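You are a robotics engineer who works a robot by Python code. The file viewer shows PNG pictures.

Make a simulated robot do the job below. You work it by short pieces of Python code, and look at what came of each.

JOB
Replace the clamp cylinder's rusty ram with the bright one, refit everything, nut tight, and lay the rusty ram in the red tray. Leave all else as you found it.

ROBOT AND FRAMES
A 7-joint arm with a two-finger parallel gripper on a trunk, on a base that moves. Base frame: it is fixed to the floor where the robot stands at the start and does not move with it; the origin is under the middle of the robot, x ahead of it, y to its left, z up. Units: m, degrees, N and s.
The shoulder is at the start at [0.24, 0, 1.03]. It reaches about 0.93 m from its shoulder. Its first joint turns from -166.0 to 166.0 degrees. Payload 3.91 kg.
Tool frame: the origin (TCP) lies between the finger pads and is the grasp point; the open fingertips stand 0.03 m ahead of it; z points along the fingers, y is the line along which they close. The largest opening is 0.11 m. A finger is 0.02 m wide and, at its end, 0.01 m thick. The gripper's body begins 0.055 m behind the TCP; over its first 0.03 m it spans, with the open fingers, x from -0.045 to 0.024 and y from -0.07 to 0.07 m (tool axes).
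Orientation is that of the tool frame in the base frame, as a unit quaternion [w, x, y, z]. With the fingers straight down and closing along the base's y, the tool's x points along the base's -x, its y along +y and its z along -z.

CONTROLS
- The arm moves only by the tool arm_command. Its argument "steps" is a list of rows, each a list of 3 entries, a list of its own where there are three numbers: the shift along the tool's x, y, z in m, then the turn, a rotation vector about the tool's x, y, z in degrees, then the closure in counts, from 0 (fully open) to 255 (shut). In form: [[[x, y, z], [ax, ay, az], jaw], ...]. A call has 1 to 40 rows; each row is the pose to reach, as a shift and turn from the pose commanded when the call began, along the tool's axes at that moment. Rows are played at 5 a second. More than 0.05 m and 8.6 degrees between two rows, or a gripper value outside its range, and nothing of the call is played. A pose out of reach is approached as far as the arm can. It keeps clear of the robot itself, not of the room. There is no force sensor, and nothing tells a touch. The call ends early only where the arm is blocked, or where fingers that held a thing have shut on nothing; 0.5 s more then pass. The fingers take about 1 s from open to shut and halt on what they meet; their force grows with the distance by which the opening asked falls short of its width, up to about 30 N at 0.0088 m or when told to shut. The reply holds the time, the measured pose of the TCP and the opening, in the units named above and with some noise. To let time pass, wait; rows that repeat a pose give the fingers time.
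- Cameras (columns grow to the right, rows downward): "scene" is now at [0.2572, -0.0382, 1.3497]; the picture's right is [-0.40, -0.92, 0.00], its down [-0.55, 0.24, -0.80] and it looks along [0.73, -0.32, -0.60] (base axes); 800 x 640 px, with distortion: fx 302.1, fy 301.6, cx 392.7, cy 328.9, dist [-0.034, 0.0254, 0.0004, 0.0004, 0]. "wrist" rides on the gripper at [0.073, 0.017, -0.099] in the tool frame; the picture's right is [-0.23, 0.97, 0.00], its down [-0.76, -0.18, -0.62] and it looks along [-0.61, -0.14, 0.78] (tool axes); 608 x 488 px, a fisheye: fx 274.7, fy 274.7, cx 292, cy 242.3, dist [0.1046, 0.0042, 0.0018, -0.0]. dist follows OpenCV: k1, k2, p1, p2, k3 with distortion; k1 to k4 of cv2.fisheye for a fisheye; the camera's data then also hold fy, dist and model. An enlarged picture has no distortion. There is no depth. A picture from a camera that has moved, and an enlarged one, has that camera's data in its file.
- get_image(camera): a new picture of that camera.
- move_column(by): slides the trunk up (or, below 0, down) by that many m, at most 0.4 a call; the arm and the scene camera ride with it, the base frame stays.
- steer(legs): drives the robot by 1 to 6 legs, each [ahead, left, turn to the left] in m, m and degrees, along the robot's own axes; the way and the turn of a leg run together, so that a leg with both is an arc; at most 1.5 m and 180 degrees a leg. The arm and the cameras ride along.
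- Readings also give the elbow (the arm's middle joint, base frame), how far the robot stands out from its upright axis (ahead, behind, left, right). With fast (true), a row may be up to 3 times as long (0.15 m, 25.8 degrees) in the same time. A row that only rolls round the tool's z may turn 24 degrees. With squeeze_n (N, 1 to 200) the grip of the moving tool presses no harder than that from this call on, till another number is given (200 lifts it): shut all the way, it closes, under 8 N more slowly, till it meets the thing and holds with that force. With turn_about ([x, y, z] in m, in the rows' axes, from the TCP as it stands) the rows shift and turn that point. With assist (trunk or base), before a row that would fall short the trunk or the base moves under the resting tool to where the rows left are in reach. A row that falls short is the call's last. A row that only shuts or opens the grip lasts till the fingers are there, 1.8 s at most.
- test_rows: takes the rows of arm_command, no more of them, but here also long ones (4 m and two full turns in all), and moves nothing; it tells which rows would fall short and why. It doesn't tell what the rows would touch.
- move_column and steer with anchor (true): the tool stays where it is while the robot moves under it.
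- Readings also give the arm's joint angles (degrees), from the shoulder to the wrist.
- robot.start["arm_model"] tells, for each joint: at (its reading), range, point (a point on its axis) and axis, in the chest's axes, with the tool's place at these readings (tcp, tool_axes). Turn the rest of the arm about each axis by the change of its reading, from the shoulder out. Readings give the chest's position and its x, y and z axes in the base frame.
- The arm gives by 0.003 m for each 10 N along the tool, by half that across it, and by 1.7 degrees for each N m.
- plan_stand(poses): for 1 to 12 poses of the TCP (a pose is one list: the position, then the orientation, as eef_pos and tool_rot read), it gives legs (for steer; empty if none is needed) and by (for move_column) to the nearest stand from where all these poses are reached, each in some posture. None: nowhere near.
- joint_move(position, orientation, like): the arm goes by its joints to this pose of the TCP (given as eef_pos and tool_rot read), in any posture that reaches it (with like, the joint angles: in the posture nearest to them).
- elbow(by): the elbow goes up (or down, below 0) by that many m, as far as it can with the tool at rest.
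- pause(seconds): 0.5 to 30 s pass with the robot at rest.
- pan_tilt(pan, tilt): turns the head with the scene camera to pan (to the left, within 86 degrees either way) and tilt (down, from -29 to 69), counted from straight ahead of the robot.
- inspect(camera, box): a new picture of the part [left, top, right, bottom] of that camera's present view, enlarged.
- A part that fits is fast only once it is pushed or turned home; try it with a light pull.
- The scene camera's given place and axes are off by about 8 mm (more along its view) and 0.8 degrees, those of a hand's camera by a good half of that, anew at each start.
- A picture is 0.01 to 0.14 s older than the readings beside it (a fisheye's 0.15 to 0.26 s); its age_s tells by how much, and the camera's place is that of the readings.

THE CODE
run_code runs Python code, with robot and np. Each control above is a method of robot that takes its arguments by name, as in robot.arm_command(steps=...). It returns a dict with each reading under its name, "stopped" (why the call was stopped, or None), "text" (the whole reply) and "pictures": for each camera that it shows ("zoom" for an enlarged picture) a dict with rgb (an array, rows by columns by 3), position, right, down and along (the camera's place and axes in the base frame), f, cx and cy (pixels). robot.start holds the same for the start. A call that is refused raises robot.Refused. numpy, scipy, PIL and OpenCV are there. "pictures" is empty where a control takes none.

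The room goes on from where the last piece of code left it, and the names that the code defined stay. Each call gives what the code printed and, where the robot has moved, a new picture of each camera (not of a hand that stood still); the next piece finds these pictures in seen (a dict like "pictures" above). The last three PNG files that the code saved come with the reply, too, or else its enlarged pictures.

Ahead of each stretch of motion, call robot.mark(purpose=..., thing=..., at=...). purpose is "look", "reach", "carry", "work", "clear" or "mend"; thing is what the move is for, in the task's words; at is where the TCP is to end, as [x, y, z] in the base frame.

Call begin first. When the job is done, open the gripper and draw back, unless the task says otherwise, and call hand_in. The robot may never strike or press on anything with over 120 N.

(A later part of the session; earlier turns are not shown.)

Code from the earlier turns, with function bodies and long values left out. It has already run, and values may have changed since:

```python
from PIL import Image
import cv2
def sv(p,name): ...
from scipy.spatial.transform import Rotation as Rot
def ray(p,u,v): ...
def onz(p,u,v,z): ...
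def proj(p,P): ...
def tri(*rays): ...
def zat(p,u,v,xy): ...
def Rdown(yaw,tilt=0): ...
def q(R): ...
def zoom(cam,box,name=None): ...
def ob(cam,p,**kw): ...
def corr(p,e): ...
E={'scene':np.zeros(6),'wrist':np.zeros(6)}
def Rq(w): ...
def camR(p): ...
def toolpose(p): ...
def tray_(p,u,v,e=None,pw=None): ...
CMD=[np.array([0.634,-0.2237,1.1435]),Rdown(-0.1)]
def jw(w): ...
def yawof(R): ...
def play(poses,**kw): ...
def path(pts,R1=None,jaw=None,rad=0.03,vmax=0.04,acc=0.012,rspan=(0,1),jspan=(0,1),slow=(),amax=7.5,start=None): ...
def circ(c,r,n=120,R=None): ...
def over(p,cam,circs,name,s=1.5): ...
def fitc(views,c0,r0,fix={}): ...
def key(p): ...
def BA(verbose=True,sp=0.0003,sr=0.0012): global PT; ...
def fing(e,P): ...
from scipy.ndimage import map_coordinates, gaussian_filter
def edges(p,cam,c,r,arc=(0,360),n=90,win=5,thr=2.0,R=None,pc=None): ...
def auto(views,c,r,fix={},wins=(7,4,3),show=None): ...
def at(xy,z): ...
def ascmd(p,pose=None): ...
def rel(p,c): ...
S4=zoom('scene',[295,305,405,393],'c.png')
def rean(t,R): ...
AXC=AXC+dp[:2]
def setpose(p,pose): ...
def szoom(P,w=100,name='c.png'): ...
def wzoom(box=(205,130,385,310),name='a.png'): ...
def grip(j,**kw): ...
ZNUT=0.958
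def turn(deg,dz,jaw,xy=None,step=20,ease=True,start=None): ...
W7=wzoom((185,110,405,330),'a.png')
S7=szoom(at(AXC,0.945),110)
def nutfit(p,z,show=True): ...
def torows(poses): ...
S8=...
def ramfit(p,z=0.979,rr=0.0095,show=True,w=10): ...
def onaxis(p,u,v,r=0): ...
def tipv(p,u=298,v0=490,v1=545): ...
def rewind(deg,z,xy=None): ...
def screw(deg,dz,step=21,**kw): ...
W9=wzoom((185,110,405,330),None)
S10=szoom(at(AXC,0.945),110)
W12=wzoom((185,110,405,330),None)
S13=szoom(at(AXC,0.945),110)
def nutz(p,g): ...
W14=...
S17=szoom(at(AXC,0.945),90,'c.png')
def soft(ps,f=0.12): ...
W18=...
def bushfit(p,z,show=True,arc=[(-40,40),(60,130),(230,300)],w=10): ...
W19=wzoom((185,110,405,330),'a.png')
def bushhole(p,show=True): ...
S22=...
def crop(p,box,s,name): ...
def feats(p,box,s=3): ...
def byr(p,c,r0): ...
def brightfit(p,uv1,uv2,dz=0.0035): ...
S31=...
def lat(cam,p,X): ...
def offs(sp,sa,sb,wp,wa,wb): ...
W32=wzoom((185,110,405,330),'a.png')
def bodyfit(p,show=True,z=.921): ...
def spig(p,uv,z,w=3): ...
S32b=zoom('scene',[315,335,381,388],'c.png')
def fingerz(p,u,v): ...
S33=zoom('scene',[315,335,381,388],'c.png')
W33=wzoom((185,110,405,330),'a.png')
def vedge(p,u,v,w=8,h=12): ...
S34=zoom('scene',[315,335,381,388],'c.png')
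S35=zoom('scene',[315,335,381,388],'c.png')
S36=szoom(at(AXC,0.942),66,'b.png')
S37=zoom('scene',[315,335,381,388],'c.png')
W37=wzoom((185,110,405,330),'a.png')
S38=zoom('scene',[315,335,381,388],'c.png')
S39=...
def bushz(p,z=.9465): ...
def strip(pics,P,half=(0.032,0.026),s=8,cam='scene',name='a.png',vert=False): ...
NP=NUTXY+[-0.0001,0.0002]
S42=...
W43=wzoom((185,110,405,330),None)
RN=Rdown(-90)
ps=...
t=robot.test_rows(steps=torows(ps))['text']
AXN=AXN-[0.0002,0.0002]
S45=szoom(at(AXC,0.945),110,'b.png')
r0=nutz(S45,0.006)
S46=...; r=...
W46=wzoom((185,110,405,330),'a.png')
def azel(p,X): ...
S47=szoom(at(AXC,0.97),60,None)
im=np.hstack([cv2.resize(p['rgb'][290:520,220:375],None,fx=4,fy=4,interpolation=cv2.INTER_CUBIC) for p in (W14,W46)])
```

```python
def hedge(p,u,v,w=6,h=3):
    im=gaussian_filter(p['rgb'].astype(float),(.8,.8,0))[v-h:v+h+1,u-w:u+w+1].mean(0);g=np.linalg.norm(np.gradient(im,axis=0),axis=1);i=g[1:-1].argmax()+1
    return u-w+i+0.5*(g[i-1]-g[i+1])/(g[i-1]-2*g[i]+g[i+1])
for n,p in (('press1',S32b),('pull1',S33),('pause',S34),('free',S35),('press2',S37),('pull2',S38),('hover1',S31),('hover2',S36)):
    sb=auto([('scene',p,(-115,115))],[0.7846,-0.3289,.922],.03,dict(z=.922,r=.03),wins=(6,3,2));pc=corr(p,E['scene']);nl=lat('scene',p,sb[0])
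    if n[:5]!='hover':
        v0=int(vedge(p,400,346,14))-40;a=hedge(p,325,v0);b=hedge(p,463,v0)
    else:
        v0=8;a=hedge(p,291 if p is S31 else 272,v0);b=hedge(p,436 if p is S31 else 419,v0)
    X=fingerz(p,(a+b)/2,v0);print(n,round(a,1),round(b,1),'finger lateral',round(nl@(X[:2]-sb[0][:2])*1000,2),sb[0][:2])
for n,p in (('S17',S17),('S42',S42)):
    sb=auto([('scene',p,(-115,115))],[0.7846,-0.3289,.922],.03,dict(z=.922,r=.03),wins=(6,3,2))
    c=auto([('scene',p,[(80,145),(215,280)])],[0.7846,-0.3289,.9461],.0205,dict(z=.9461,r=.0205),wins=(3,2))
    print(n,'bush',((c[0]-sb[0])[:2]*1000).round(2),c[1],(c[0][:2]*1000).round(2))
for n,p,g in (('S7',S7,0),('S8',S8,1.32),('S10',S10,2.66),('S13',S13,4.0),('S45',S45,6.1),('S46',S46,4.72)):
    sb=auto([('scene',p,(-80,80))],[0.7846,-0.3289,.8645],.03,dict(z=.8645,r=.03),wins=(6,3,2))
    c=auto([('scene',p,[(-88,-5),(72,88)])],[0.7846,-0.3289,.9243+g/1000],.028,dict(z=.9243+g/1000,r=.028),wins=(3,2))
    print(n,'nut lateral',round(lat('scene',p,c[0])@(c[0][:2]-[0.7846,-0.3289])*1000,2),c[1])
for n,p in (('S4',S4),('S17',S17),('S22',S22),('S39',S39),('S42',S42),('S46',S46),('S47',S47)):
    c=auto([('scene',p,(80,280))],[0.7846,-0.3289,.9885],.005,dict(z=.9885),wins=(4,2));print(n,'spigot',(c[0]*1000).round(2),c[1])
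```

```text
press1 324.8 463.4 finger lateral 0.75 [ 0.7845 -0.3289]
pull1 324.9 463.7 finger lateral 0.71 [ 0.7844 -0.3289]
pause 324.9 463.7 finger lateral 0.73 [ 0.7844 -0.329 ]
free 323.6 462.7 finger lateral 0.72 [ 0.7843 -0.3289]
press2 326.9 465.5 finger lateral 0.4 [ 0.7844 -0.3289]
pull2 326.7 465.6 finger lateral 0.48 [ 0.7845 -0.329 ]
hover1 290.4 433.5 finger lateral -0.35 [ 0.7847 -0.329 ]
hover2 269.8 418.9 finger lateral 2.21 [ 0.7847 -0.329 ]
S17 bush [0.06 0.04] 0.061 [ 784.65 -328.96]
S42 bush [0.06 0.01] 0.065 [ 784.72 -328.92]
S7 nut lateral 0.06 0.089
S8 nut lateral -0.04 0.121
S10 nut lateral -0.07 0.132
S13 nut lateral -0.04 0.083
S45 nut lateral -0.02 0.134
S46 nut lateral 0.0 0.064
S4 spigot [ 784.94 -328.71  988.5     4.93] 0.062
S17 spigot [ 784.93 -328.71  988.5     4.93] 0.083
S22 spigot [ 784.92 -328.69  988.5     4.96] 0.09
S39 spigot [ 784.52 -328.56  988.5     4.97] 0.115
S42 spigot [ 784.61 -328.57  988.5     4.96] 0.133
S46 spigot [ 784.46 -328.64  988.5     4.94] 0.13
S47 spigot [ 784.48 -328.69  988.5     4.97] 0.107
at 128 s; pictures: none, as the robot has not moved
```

```python
AXM=np.array([0.7843,-0.3294]);ZG=0.9895
robot.mark(purpose='reach',thing='bright ram',at=at(AXM,ZG))
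st=(CMD[0].copy(),CMD[1],jw(0.066))
ps=[st]+path([at(AXM,ZG)],vmax=0.014,acc=0.007,start=st)
ps+=[(ps[-1][0],ps[-1][1],jw(0.05)),(ps[-1][0],ps[-1][1],255)]
r=play(ps);assert 0.016<r['width']<0.021
S48=szoom(at(AXC,0.97),60,None);W48=wzoom((205,130,385,310),'a.png')
def spg(p,z=.9885,w=5):
    c=auto([('scene',p,(150,290))],[0.7849,-0.3287,z],.005,dict(z=z,r=.00495),wins=(w,2));print('spigot',(c[0]*1000).round(2),c[1:]);return c
robot.mark(purpose='work',thing='bright ram',at=at(AXM,ZG+0.002))
r=play([(np.array(at(AXM,ZG+z)),CMD[1],255) for z in (0.001,0.0017,0.0019,0.002)])
S49=szoom(at(AXC,0.97),60,None);W49=wzoom((205,130,385,310),'b.png')
strip([S47,S48,S49],[0.7846,-0.3289,0.972],(0.018,0.026),13,name='c.png')
```

```text
stopped None t 130.5 w 0.0183 rows 7 joints [-38.6, 101.6, 74.3, 105.8, 74.1, 101.4, 154.3] chest [0.2392, -0.2003, 1.0309]
 cmd [ 0.7843 -0.3294  0.9895] eef-cmd [0.1 0.4 0.2] cam-cmd [-0.67  1.23 -1.94] rot eef [-0.06  0.15  0.08] rot cam [-0.16  0.04  0.08]
stopped None t 131.4 w 0.0183 rows 4 joints [-38.6, 101.7, 74.2, 105.7, 74.0, 101.5, 154.4] chest [0.2393, -0.2003, 1.0308]
 cmd [ 0.7843 -0.3294  0.9915] eef-cmd [-0.6  1.2 -1.5] cam-cmd [-0.95  0.93 -2.75] rot eef [-0.06  0.15  0.08] rot cam [-0.15  0.17  0.04]
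at 131 s; pictures: scene, wrist, a.png, b.png, c.png
```

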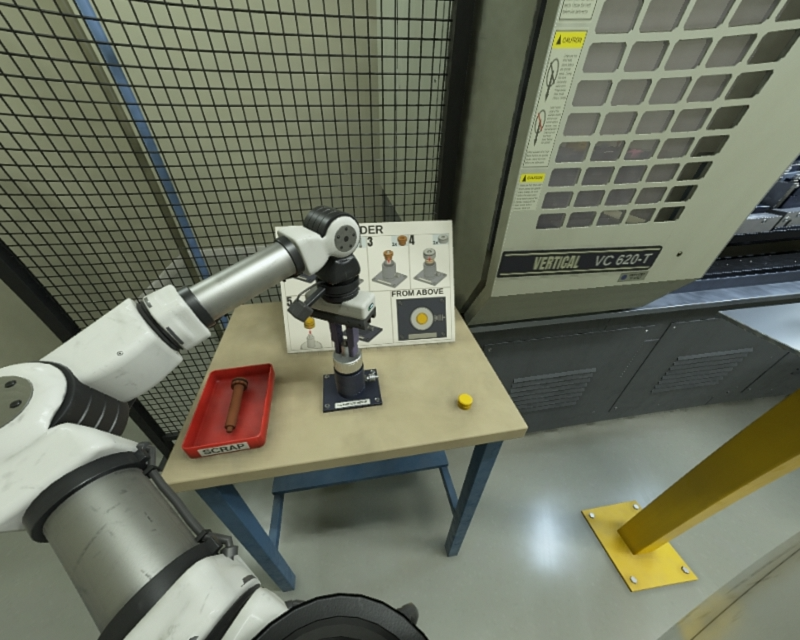

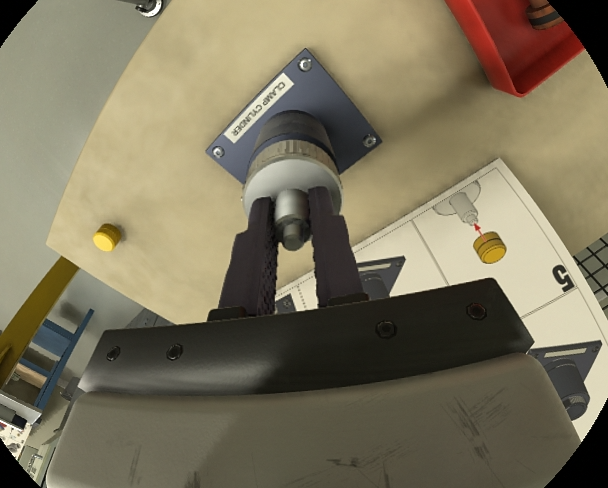

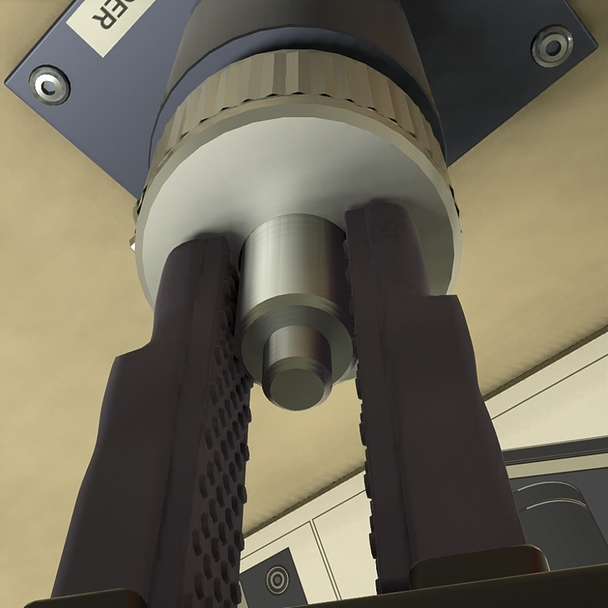

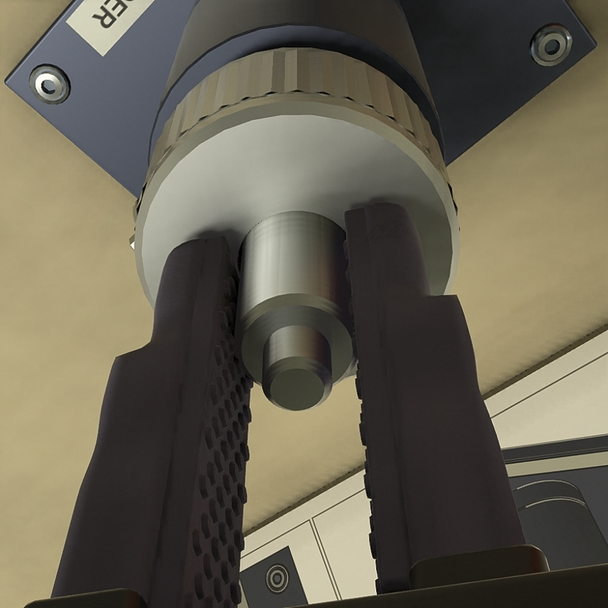

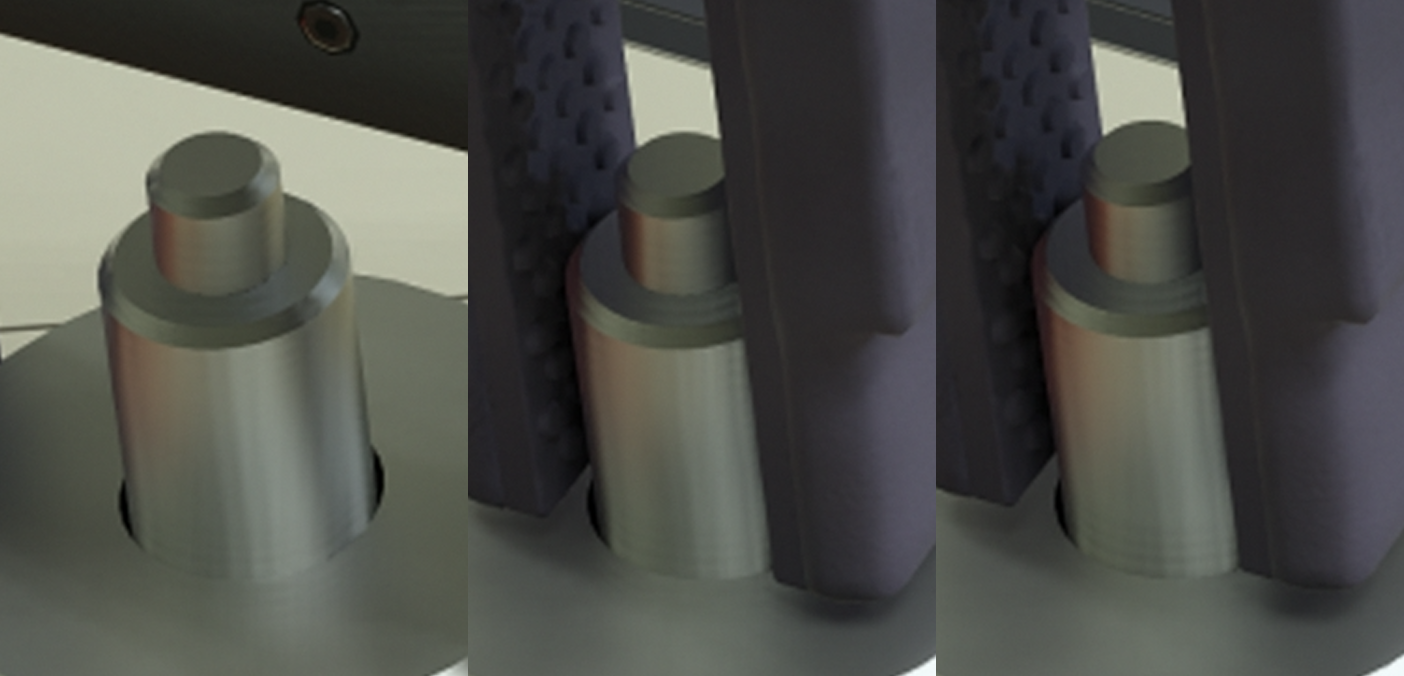

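```python
out=[]
for n,p in (('press1',S32b),('pull1',S33),('pause',S34),('free',S35),('press2',S37),('pull2',S38)):
    pc=corr(p,E['scene']);sb=auto([('scene',p,(-115,115))],[0.7846,-0.3289,.922],.03,dict(z=.922,r=.03),wins=(6,3,2));nl=lat('scene',p,sb[0])
    v0=int(vedge(p,400,346,14))+8
    q_=dict(p);q_['rgb']=(255*(p['rgb']/255.)**0.6).astype(np.uint8)
    a=hedge(q_,345,v0+2,6,4);b=hedge(q_,461,v0-4,6,4)
    Xa=zat(pc,a,v0+2,sb[0])[0];Xb=zat(pc,b,v0-4,sb[0])[0]
    la,lb=[nl@(X[:2]-sb[0][:2])*1000 for X in (Xa,Xb)]
    print(n,round(a,1),round(b,1),round(la,2),round(lb,2),'centre',round((la+lb)/2,2))
    out.append(cv2.resize(q_['rgb'][310:400,290:510],None,fx=3,fy=3,interpolation=cv2.INTER_CUBIC))
Image.fromarray(np.vstack([np.hstack(out[i:i+2]) for i in (0,2,4)])).save('a.png')
def shift(pa,pb,box):
    A,B=[cv2.cvtColor(p['rgb'],cv2.COLOR_RGB2GRAY)[box[1]:box[3],box[0]:box[2]].astype(np.float32) for p in (pa,pb)]
    M=np.eye(2,3,dtype=np.float32);cc,M=cv2.findTransformECC(A,B,M,cv2.MOTION_TRANSLATION,(3,100,1e-6),None,3);return M[:,2].round(2)
for n,p in (('pull1',W33),('press2',W37)):
    print(n,'neck',shift(W32,p,(200,140,400,225)),'tip',shift(W32,p,(262,340,335,448)),'label',shift(W32,p,(105,40,170,160)))
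print('grip of bush: ram tip',shift(W18,W19,(255,380,335,450)),'neck',shift(W18,W19,(240,110,360,178)),'bush',shift(W18,W19,(250,190,350,255)))
```

```text
press1 342.5 460.5 10.13 -9.27 centre 0.43
pull1 342.8 460.6 10.06 -9.28 centre 0.39
pause 342.7 460.6 10.1 -9.25 centre 0.43
free 341.5 459.4 10.07 -9.22 centre 0.42
press2 345.0 462.4 9.73 -9.61 centre 0.06
pull2 344.7 462.4 9.83 -9.51 centre 0.16
pull1 neck [-0.34 -0.22] tip [0.02 0.03] label [ 0.15 -0.01]
press2 neck [-0.61 -2.12] tip [-0.07 -0.09] label [-0.63 -0.7 ]
grip of bush: ram tip [ 2.59 -0.11] neck [ 1.26 -2.89] bush [ 0.84 -3.56]
at 131 s; pictures: a.png
```

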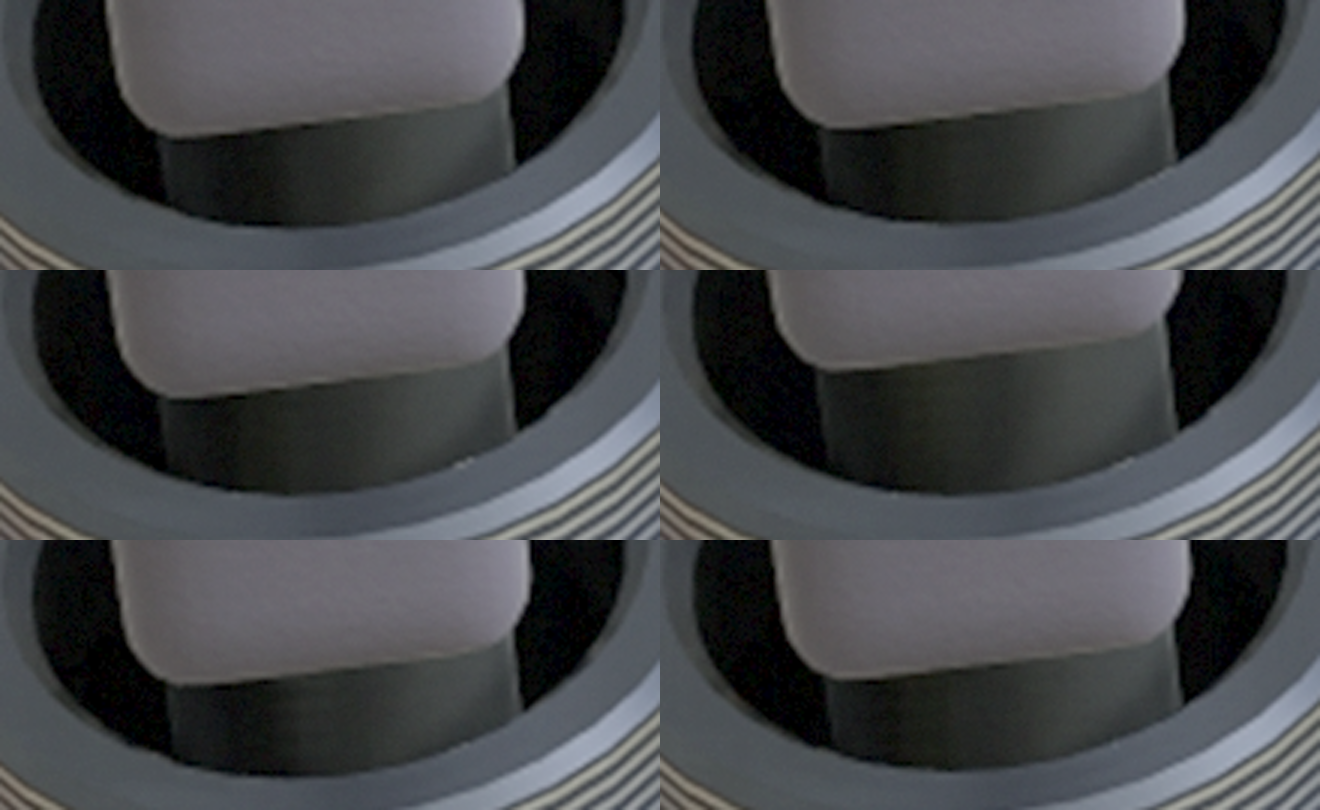

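```python
robot.mark(purpose='mend',thing='bright ram',at=at(AXM,ZG))
up=path([at(AXM,ZG+0.028)],vmax=0.012,acc=0.006)
dn_=soft(path([at(AXM,ZG-0.012)],vmax=0.010,acc=0.005,slow=[(-0.018,0,0.004)],start=up[-1]))
r=play(up+dn_)
S50=szoom(at(AXC,0.97),60,None);W50=wzoom((205,130,385,310),'b.png')
strip([S17,S48,S50],[0.7846,-0.3289,0.972],(0.018,0.026),13,name='c.png')
print('tip in hand',shift(W48,W50,(268,300,330,405)),'nut',shift(W48,W50,(200,40,400,135)))
```

```text
stopped None t 134.2 w 0.0183 rows 13 joints [-38.5, 101.4, 74.4, 105.8, 74.6, 101.4, 154.4] chest [0.2387, -0.2005, 1.0309]
 cmd [ 0.7843 -0.3294  0.9775] eef-cmd [ 0.5 -0.5 11.2] cam-cmd [ 0.41  1.18 10.88] rot eef [-0.13 -0.32 -0.03] rot cam [-0.28 -0.24  0.  ]
tip in hand [0.71 0.09] nut [-2.3  -2.38]
at 134 s; pictures: scene, wrist, b.png, c.png
```

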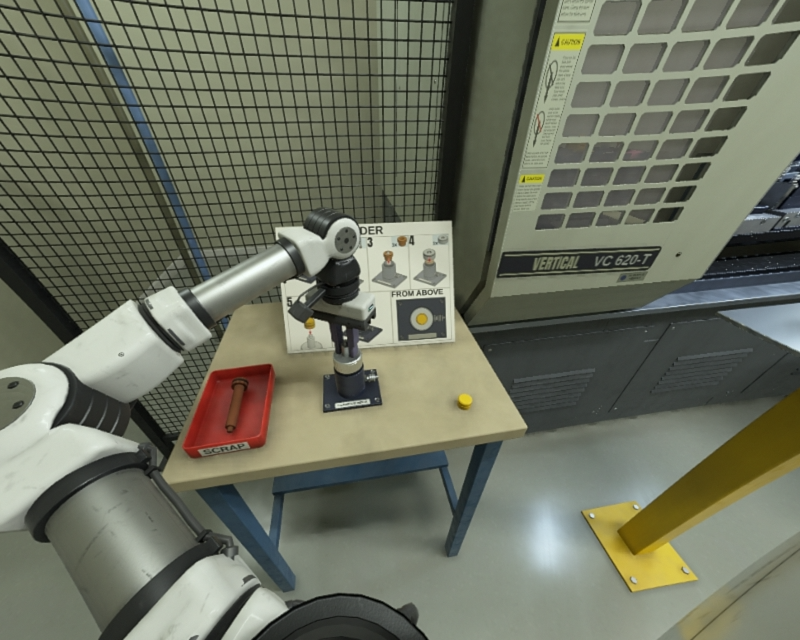

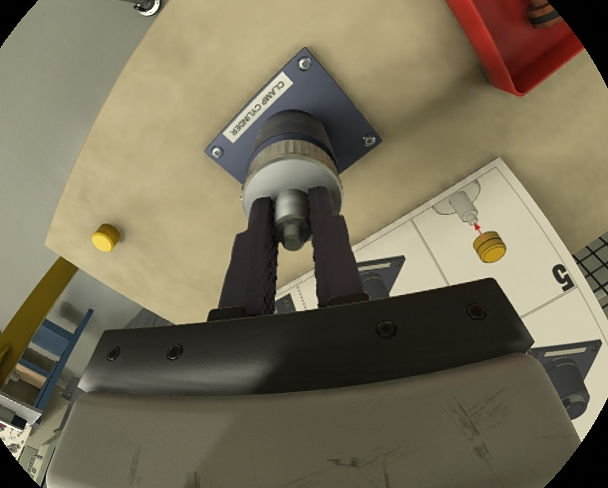

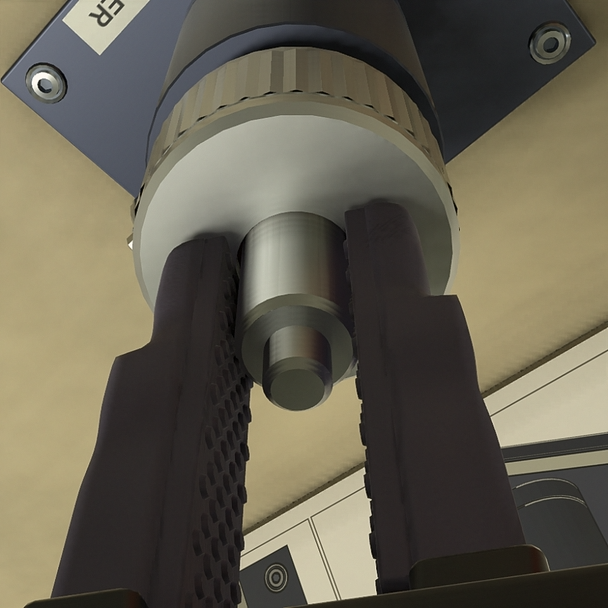

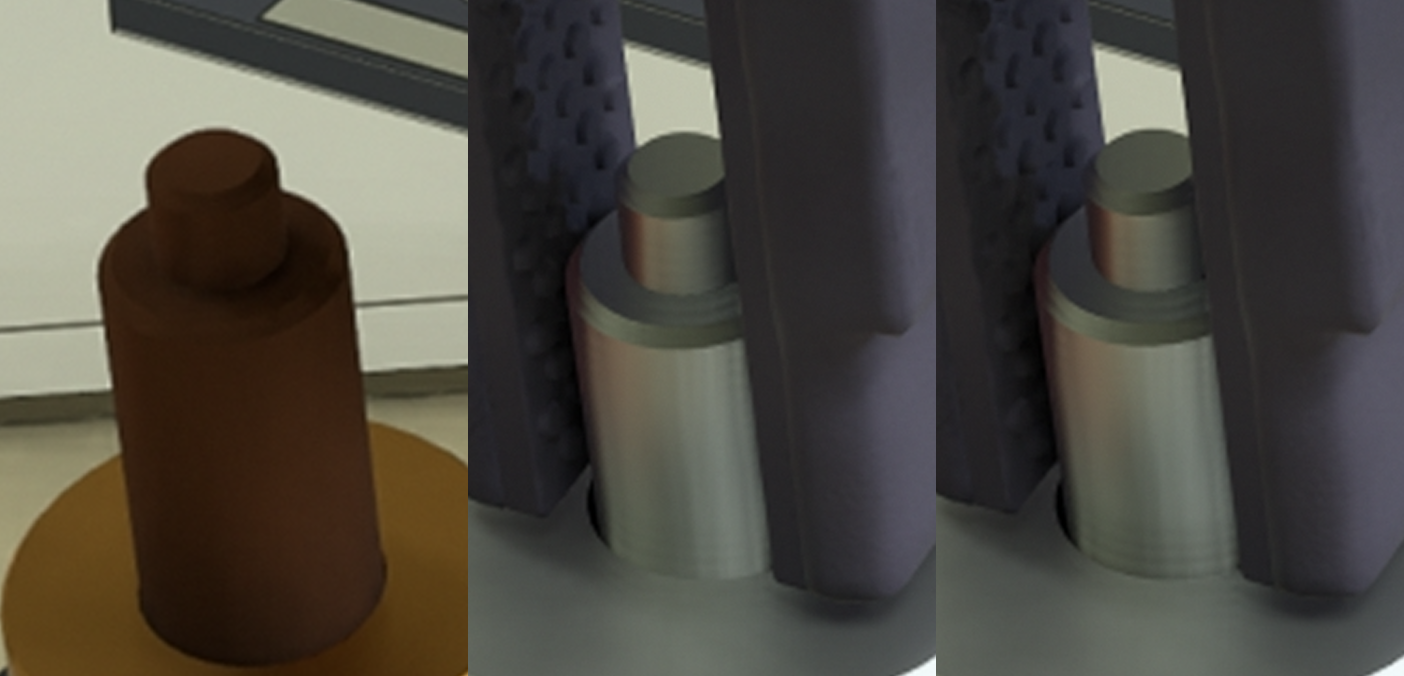

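```python
robot.mark(purpose='clear',thing='bright ram',at=at(AXM,ZG))
p=np.array(at(AXM,ZG-0.0007))
r=play([(p-[0,0,0.004],CMD[1],255),(p,CMD[1],255),(p,CMD[1],jw(0.07))])
S51=szoom(at(AXC,0.97),60,None);W51=wzoom((205,130,385,310),'b.png')
strip([S17,S47,S51],[0.7846,-0.3289,0.972],(0.018,0.026),13,name='c.png')
for n,p in (('S17',S17),('S47',S47),('S51',S51)):
    c=auto([('scene',p,(80,280))],[0.7846,-0.3289,.9885],.005,dict(z=.9885),wins=(4,2));print(n,'spigot',(c[0]*1000).round(2),c[1])
```

```text
stopped None t 135.5 w 0.0695 rows 3 joints [-38.4, 101.6, 74.3, 105.5, 74.1, 101.7, 154.4] chest [0.2403, -0.1995, 1.0308]
 cmd [ 0.7843 -0.3294  0.9888] eef-cmd [ 0.9 -0.5  0.2] cam-cmd [ 0.12  0.89 -0.52] rot eef [ 0.03  0.36 -0.03] rot cam [-0.04  0.39  0.  ]
S17 spigot [ 784.93 -328.71  988.5     4.93] 0.083
S47 spigot [ 784.48 -328.69  988.5     4.97] 0.107
S51 spigot [ 784.75 -328.76  988.5     4.97] 0.108
at 136 s; pictures: scene, wrist, b.png, c.png
```

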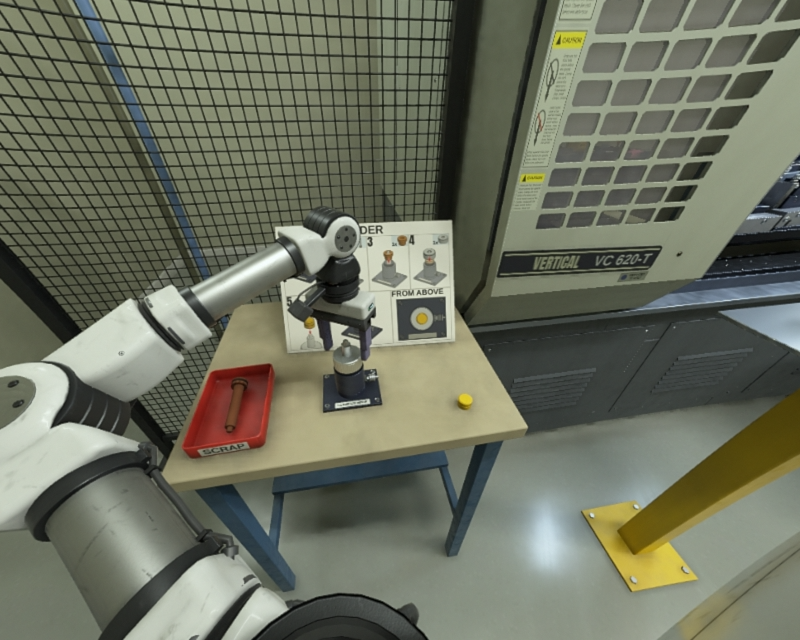

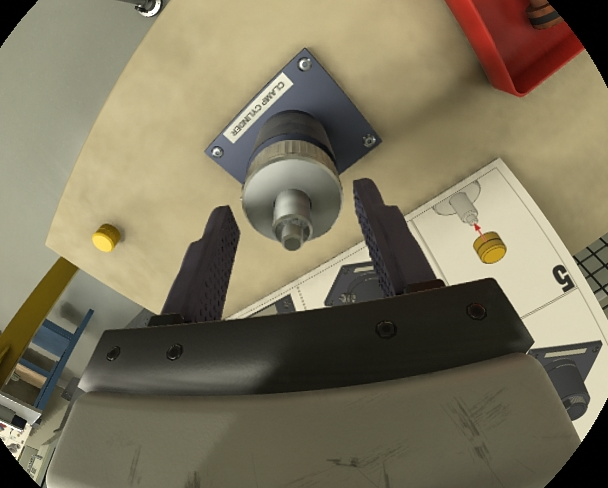

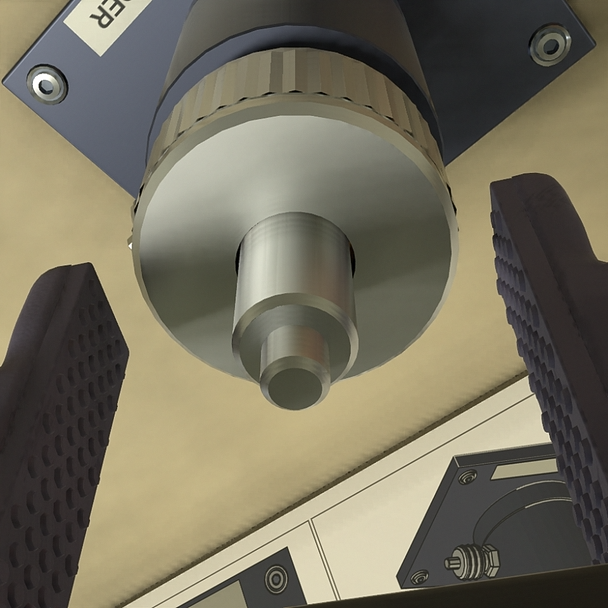

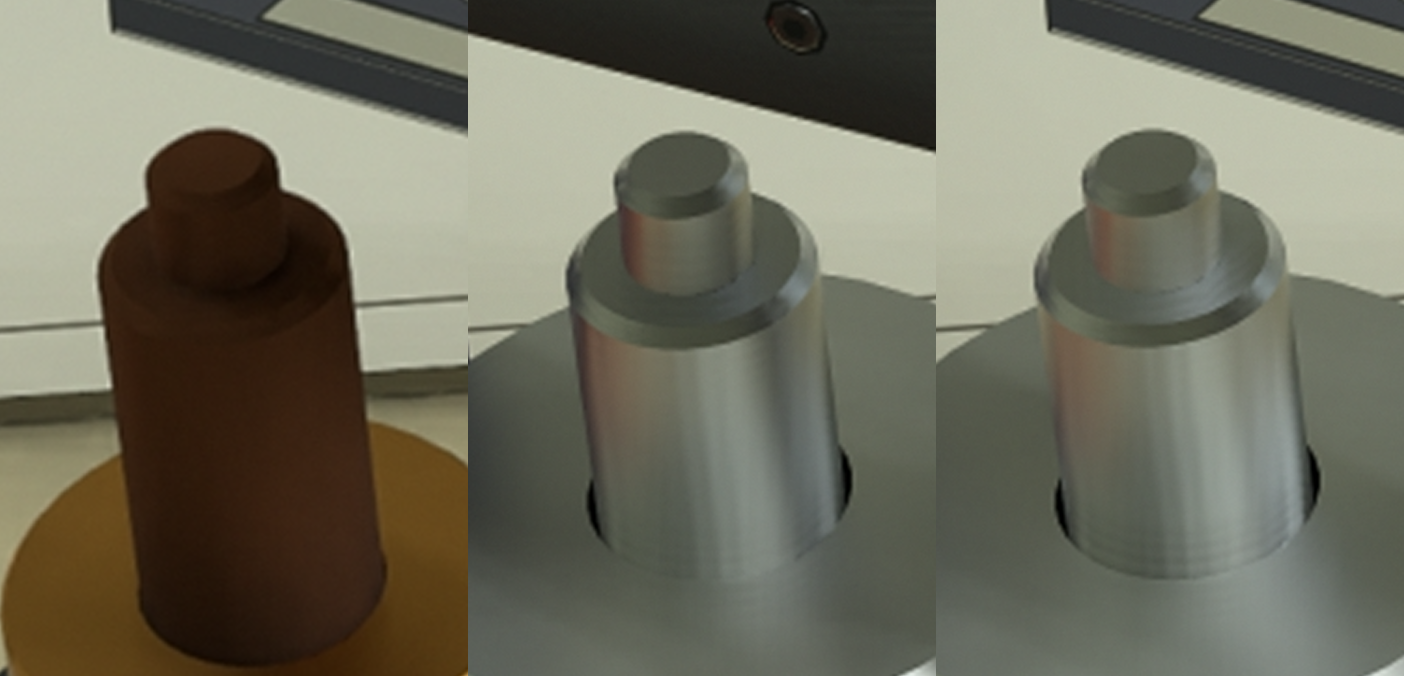

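```python
W51b=wzoom((235,155,350,270),'b.png');p=W51b
zn=p['tcp'][2]-0.033
cn=auto([('wrist',p,(-140,140))],at(p['tcp'],zn),.0265,dict(z=zn),wins=(6,3,2));print(cn)
o=corr(p,E['wrist'])['position'];Xn=o+(cn[0][:3]-o)*.0265/cn[0][3];nl=lat('wrist',p,Xn);D=np.linalg.norm(Xn[:2]-o[:2]);cs=[]
for rr,dz,arc in ((.0095,.0278,(-60,60)),(.0083,.029,(-130,130)),(.005,.0372,(100,260)),(.0038,.038,(0,360))):
    z=Xn[2]+dz-.00472
    cc=auto([('wrist',p,arc)],at(Xn,z),rr,dict(z=z),wins=(3,2));cs.append(cc)
    d=cc[0][:3]-o;Y=o+d*D/np.linalg.norm(d[:2]);print(rr,round(nl@(Y[:2]-Xn[:2])*1000,2),round((Y[2]-Xn[2])*1000+4.72,2),round(cc[0][3]*D/np.linalg.norm(d[:2])*1000,2),cc[1:])
over(p,'wrist',[(c[0][:3],c[0][3]) for c in cs+[cn]],'a.png')
```

```text
(array([ 0.7845, -0.3303,  0.9558,  0.0265]), 0.032, [65])
0.0095 -0.04 27.97 9.54 (0.014, [28])
0.0083 -0.05 29.14 8.3 (0.025, [64])
0.005 -0.06 36.67 5.14 (0.063, [35])
0.0038 -0.06 38.21 3.81 (0.027, [90])
at 136 s; pictures: b.png, a.png
```

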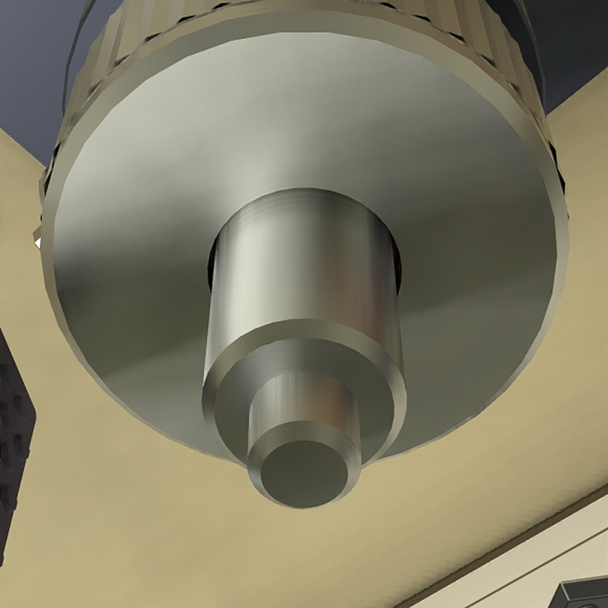

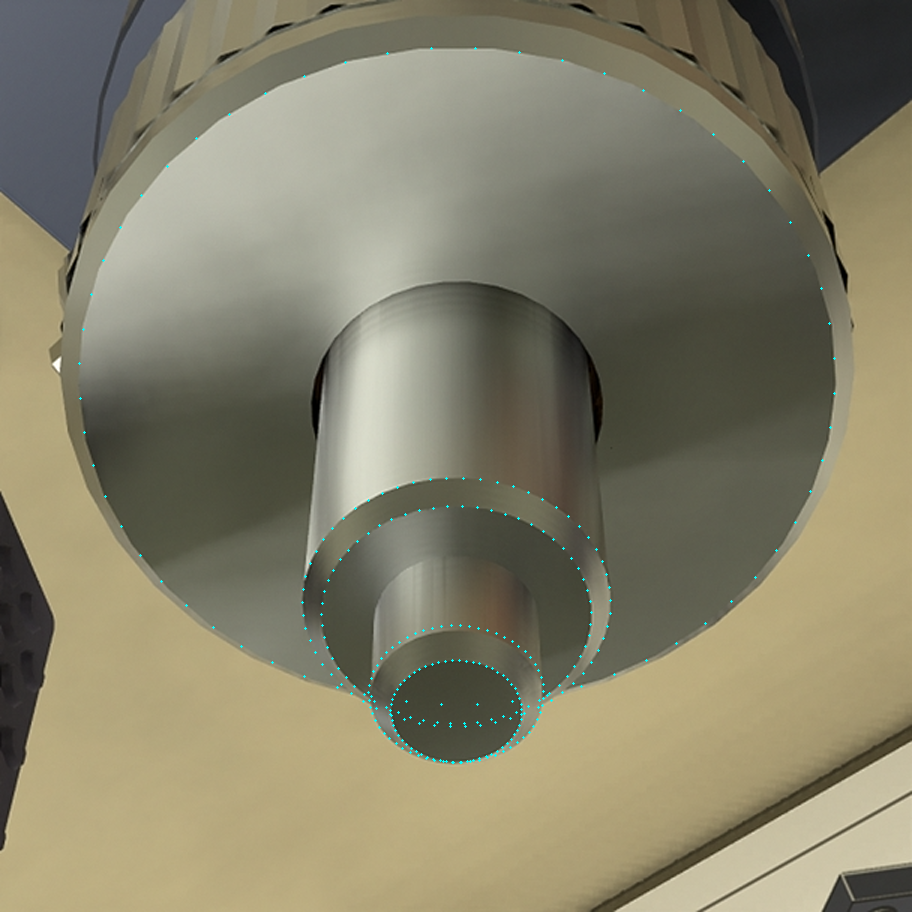

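```python
AXN=np.array([0.7841,-0.3296]);rise=0.00472
robot.mark(purpose='reach',thing='nut',at=at(AXN,ZNUT+rise+0.0003))
ps=turn(315,ZNUT+rise+0.0003-CMD[0][2],jw(0.07),step=23,xy=AXN);ps+=[(ps[-1][0],ps[-1][1],255)]
t=robot.test_rows(steps=torows(ps))['text'];assert t.startswith('every'),t
r=play(ps)
for k in range(3):
    if k: r=rewind(315,ZNUT+rise+0.0003)
    W52=wzoom((185,110,405,330),None);nutfit(W52,CMD[0][2]-.006)
    r=screw(-315,-0.0016)
    S52=szoom(at(AXC,0.945),110,'c.png');nr=nutz(S52,rise-0.0013);d=rise-nr;rise=nr
    if abs(d-0.00132)>0.0002 or r['stopped']: break
W53=wzoom((185,110,405,330),'a.png')
```

```text
stopped None t 140.1 w 0.0558 rows 16 joints [-40.7, 110.5, 84.2, 107.3, 68.5, 89.2, -158.0] chest [0.2403, -0.1995, 1.0309]
 cmd [ 0.7841 -0.3296  0.963 ] eef-cmd [-0.4  -0.8  -0.12] cam-cmd [ 1.43  0.87 -0.46] rot eef [-0.08  0.24  0.32] rot cam [-0.14  0.24  0.27]
hole (array([ 0.45, -0.19,  6.  ]), array([ 0.7839, -0.3291,  0.957 ,  0.0102]), (0.199, [41])) 
top (array([ 0.42, -0.14,  6.  ]), array([ 0.784 , -0.3292,  0.957 ,  0.0262]), (0.042, [41])) 
 -> in tool [-0.29 -0.29  6.96] [ 0.7838 -0.3299  0.9561]
stopped None t 143.7 w 0.0558 rows 16 joints [-38.5, 98.1, 75.4, 107.4, 77.6, 101.2, 153.5] chest [0.2403, -0.2, 1.0305]
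 cmd [ 0.7841 -0.3296  0.9614] eef-cmd [-0.3  -0.8   0.38] cam-cmd [ 0.92  0.41 -0.85] rot eef [0.   0.   0.33] rot cam [-0.22  0.11  0.19]
nut rise 3.34 (0.108, [17]) 3.31 (0.32, [15])
stopped None t 148.8 w 0.0559 rows 17 joints [-40.7, 112.3, 85.7, 107.5, 67.5, 87.5, -157.4] chest [0.2396, -0.2005, 1.0306]
 cmd [ 0.7841 -0.3296  0.9616] eef-cmd [-0.4    -1.      1.0569] cam-cmd [ 0.66  0.63 -1.99] rot eef [0.24 0.08 0.16] rot cam [0.23 0.14 0.23]
hole (array([ 0.34, -0.28,  6.  ]), array([ 0.7838, -0.3293,  0.9556,  0.0102]), (0.209, [41])) 
top (array([ 0.34, -0.2 ,  6.  ]), array([ 0.7839, -0.3293,  0.9556,  0.0264]), (0.046, [41])) 
 -> in tool [ 0.02 -0.27  6.43] [ 0.7838 -0.3296  0.9552]
stopped None t 152.4 w 0.0559 rows 16 joints [-39.0, 99.8, 76.9, 107.5, 76.6, 99.2, 154.0] chest [0.2396, -0.2013, 1.0299]
 cmd [ 0.7841 -0.3296  0.96  ] eef-cmd [-0.5     0.1     0.0569] cam-cmd [ 1.28  0.61 -1.46] rot eef [-0.11  0.04  0.08] rot cam [-0.21  0.08  0.03]
nut rise 2.24 (0.057, [17]) 2.2 (0.415, [11])
at 152 s; pictures: scene, wrist, c.png, a.png
```

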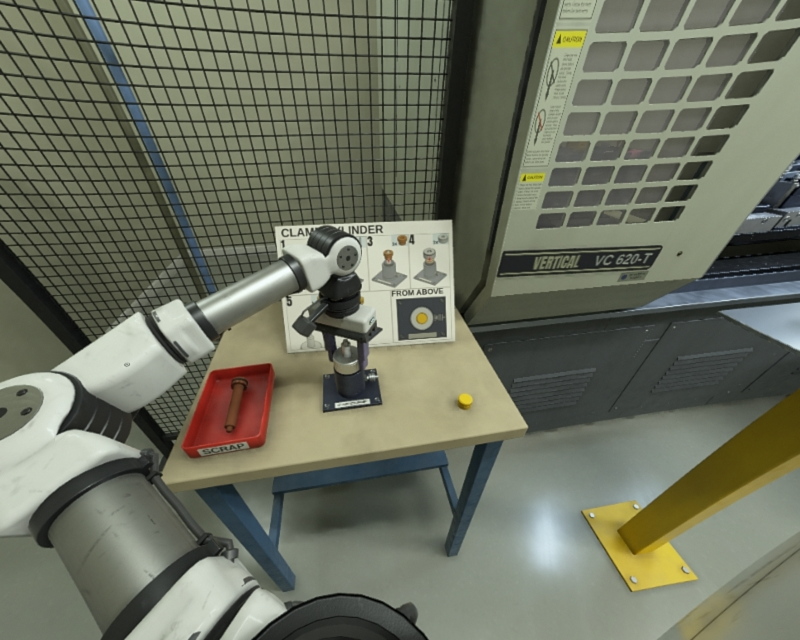

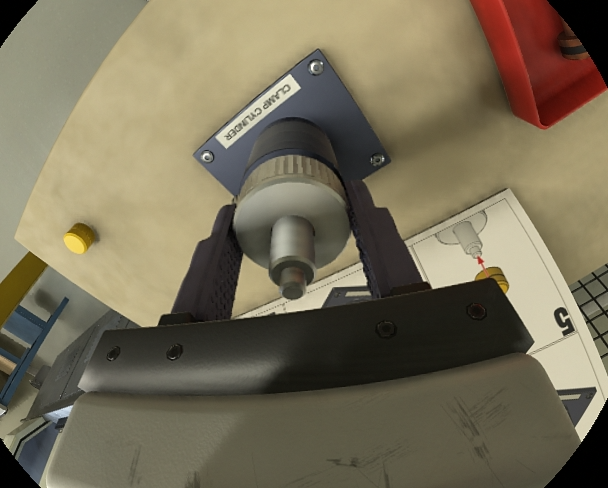

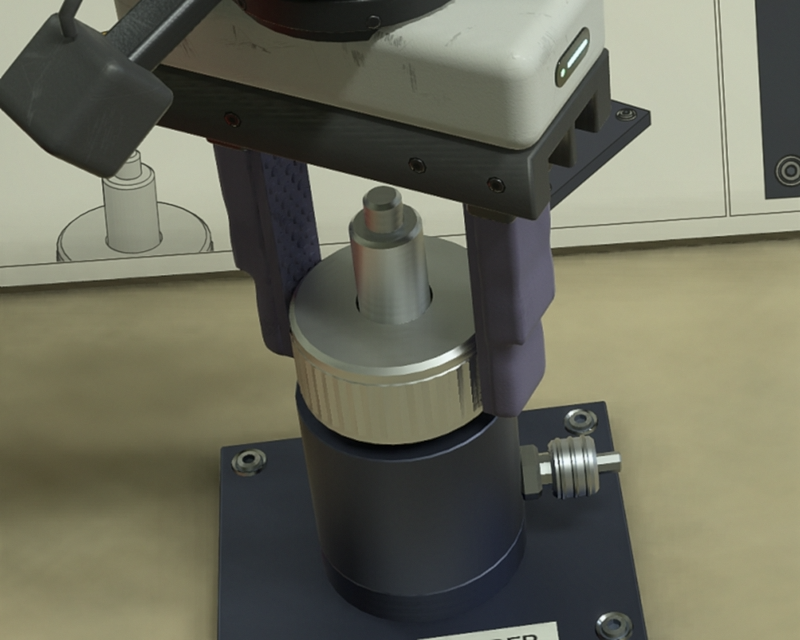

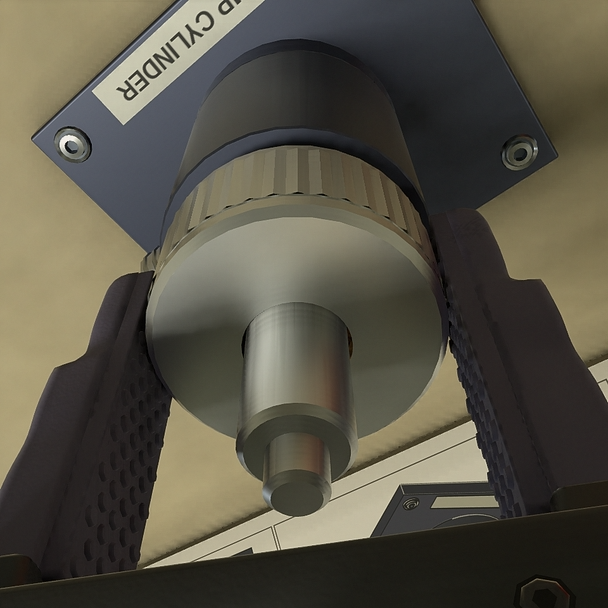

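```python
def nutrel(p,g):
    f=dict(x=0.7846,y=-0.3289)
    a=auto([('scene',p,(-70,-8))],[0.7846,-0.3289,.9243+g],.0278,dict(r=.0278,**f),wins=(4,3,2))
    pc=corr(p,E['scene']);pr=corr(S7,E['scene']);dz=[]
    for P in (PT['sBL'],PT['sBR']):
        A,B=[cv2.getRectSubPix(cv2.cvtColor(x['rgb'],cv2.COLOR_RGB2GRAY).astype(np.float32),(44,36),tuple(proj(c,P)[0])) for x,c in ((S7,pr),(p,pc))]
        M=np.eye(2,3,dtype=np.float32);cc,M=cv2.findTransformECC(A,B,M,cv2.MOTION_TRANSLATION,(3,100,1e-6),None,3);dz.append(M[1,2]/2.7)
    x=(a[0][2]-.92432)*1000;print('rise',round(x,2),'corrected',round(x+np.mean(dz),2),np.round(dz,2));return (x+np.mean(dz))/1000
for p,g in ((S7,0),(S8,.0013),(S10,.0026),(S13,.004),(S45,.006),(S46,.0047),(S52,.0021)): rise=nutrel(p,g)
assert 0.0017<rise<0.0025
r=rewind(315,ZNUT+rise+0.0003)
r=screw(-315,-0.0016)
S54=szoom(at(AXC,0.945),110,'c.png');rise=nutrel(S54,0.0008)
W54=wzoom((185,110,405,330),'a.png')
```

```text
rise 0.01 corrected 0.01 [ 0. -0.]
rise 1.35 corrected 1.31 [-0.05 -0.02]
rise 2.67 corrected 2.61 [-0.07 -0.05]
rise 4.04 corrected 3.96 [-0.07 -0.07]
rise 6.13 corrected 6.05 [-0.07 -0.08]
rise 4.71 corrected 4.7 [-0.03 -0.  ]
rise 2.24 corrected 2.16 [-0.07 -0.09]
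stopped None t 157.2 w 0.0554 rows 17 joints [-40.7, 111.0, 84.7, 107.5, 68.4, 88.6, -157.9] chest [0.2395, -0.2012, 1.03]
 cmd [ 0.7841 -0.3296  0.9605] eef-cmd [ 0.4   -0.9    1.141] cam-cmd [ 0.55  1.9  -1.28] rot eef [0.   0.   0.24] rot cam [-0.02  0.17  0.2 ]
stopped None t 160.9 w 0.0554 rows 16 joints [-38.7, 99.0, 76.4, 107.5, 77.2, 100.1, 153.9] chest [0.2395, -0.2013, 1.0295]
 cmd [ 0.7841 -0.3296  0.9589] eef-cmd [ 1.1   -1.3    0.941] cam-cmd [ 1.28  0.38 -1.69] rot eef [ 0.   -0.   -0.03] rot cam [-0.04  0.12 -0.01]
rise 0.78 corrected 0.71 [-0.08 -0.05]
at 161 s; pictures: scene, wrist, c.png, a.png
```

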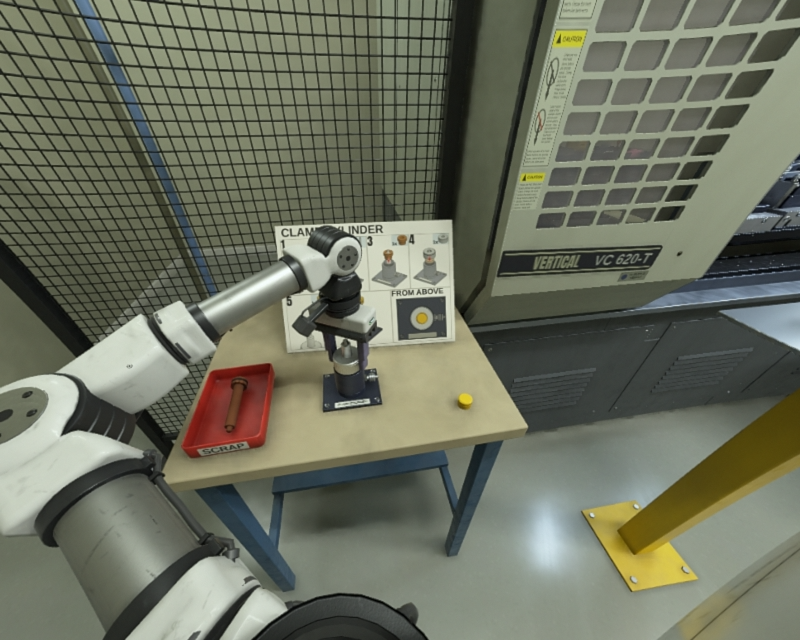

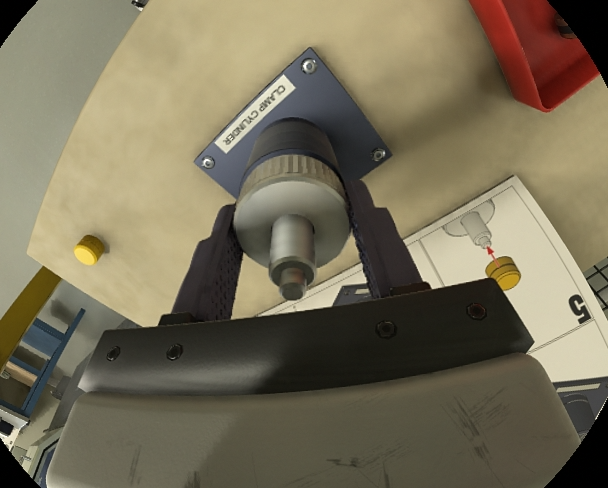

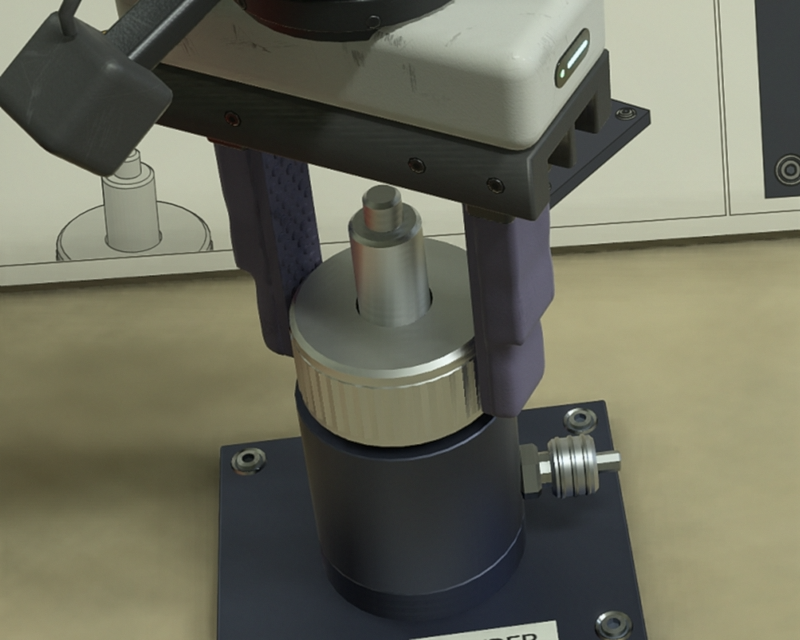

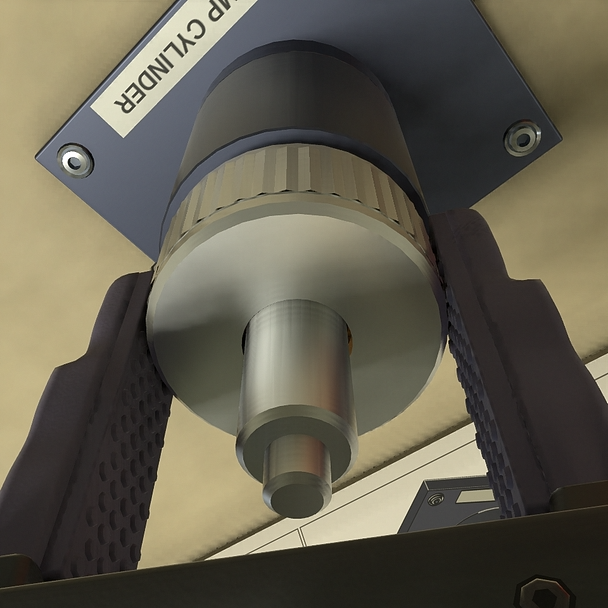

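```python
r=rewind(215,ZNUT+0.0008)
W55=wzoom((185,110,405,330),None);W55k=wzoom((240,140,345,200),None)
robot.mark(purpose='work',thing='nut',at=at(CMD[0],ZNUT))
p0,R0=CMD[0].copy(),CMD[1]
angs=[10,30,51,72,93,114,134,151,164,174,181,186,189,190]
r=play([(p0-[0,0,0.001*a/190],R0*Rot.from_rotvec([0,0,a],degrees=True),255) for a in angs])
S56=szoom(at(AXC,0.945),110,'c.png');rise=nutrel(S56,0.0)
W56=wzoom((185,110,405,330),None);W56k=wzoom((240,140,345,200),None)
Image.fromarray(np.vstack([cv2.resize(p['rgb'],None,fx=1.5,fy=1.5,interpolation=cv2.INTER_CUBIC) for p in (W55k,W56k)])).save('a.png')
```

```text
stopped None t 165.3 w 0.0553 rows 13 joints [-40.6, 108.5, 83.3, 107.7, 70.2, 90.7, -58.8] chest [0.2393, -0.2011, 1.0299]
 cmd [ 0.7841 -0.3296  0.9588] eef-cmd [-0.1  0.6 -0.9] cam-cmd [ 1.33  1.09 -2.18] rot eef [0.12 0.1  0.24] rot cam [0.18 0.11 0.28]
stopped None t 168.4 w 0.0553 rows 14 joints [-39.3, 100.7, 77.9, 107.7, 76.0, 98.0, 128.3] chest [0.2394, -0.201, 1.03]
 cmd [ 0.7841 -0.3296  0.9578] eef-cmd [1.1 1.2 0.2] cam-cmd [ 1.    0.49 -1.95] rot eef [-0.02 -0.11  0.89] rot cam [-0.15 -0.04  0.91]
rise -0.02 corrected -0.02 [-0.01  0.  ]
at 168 s; pictures: scene, wrist, c.png, a.png
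```

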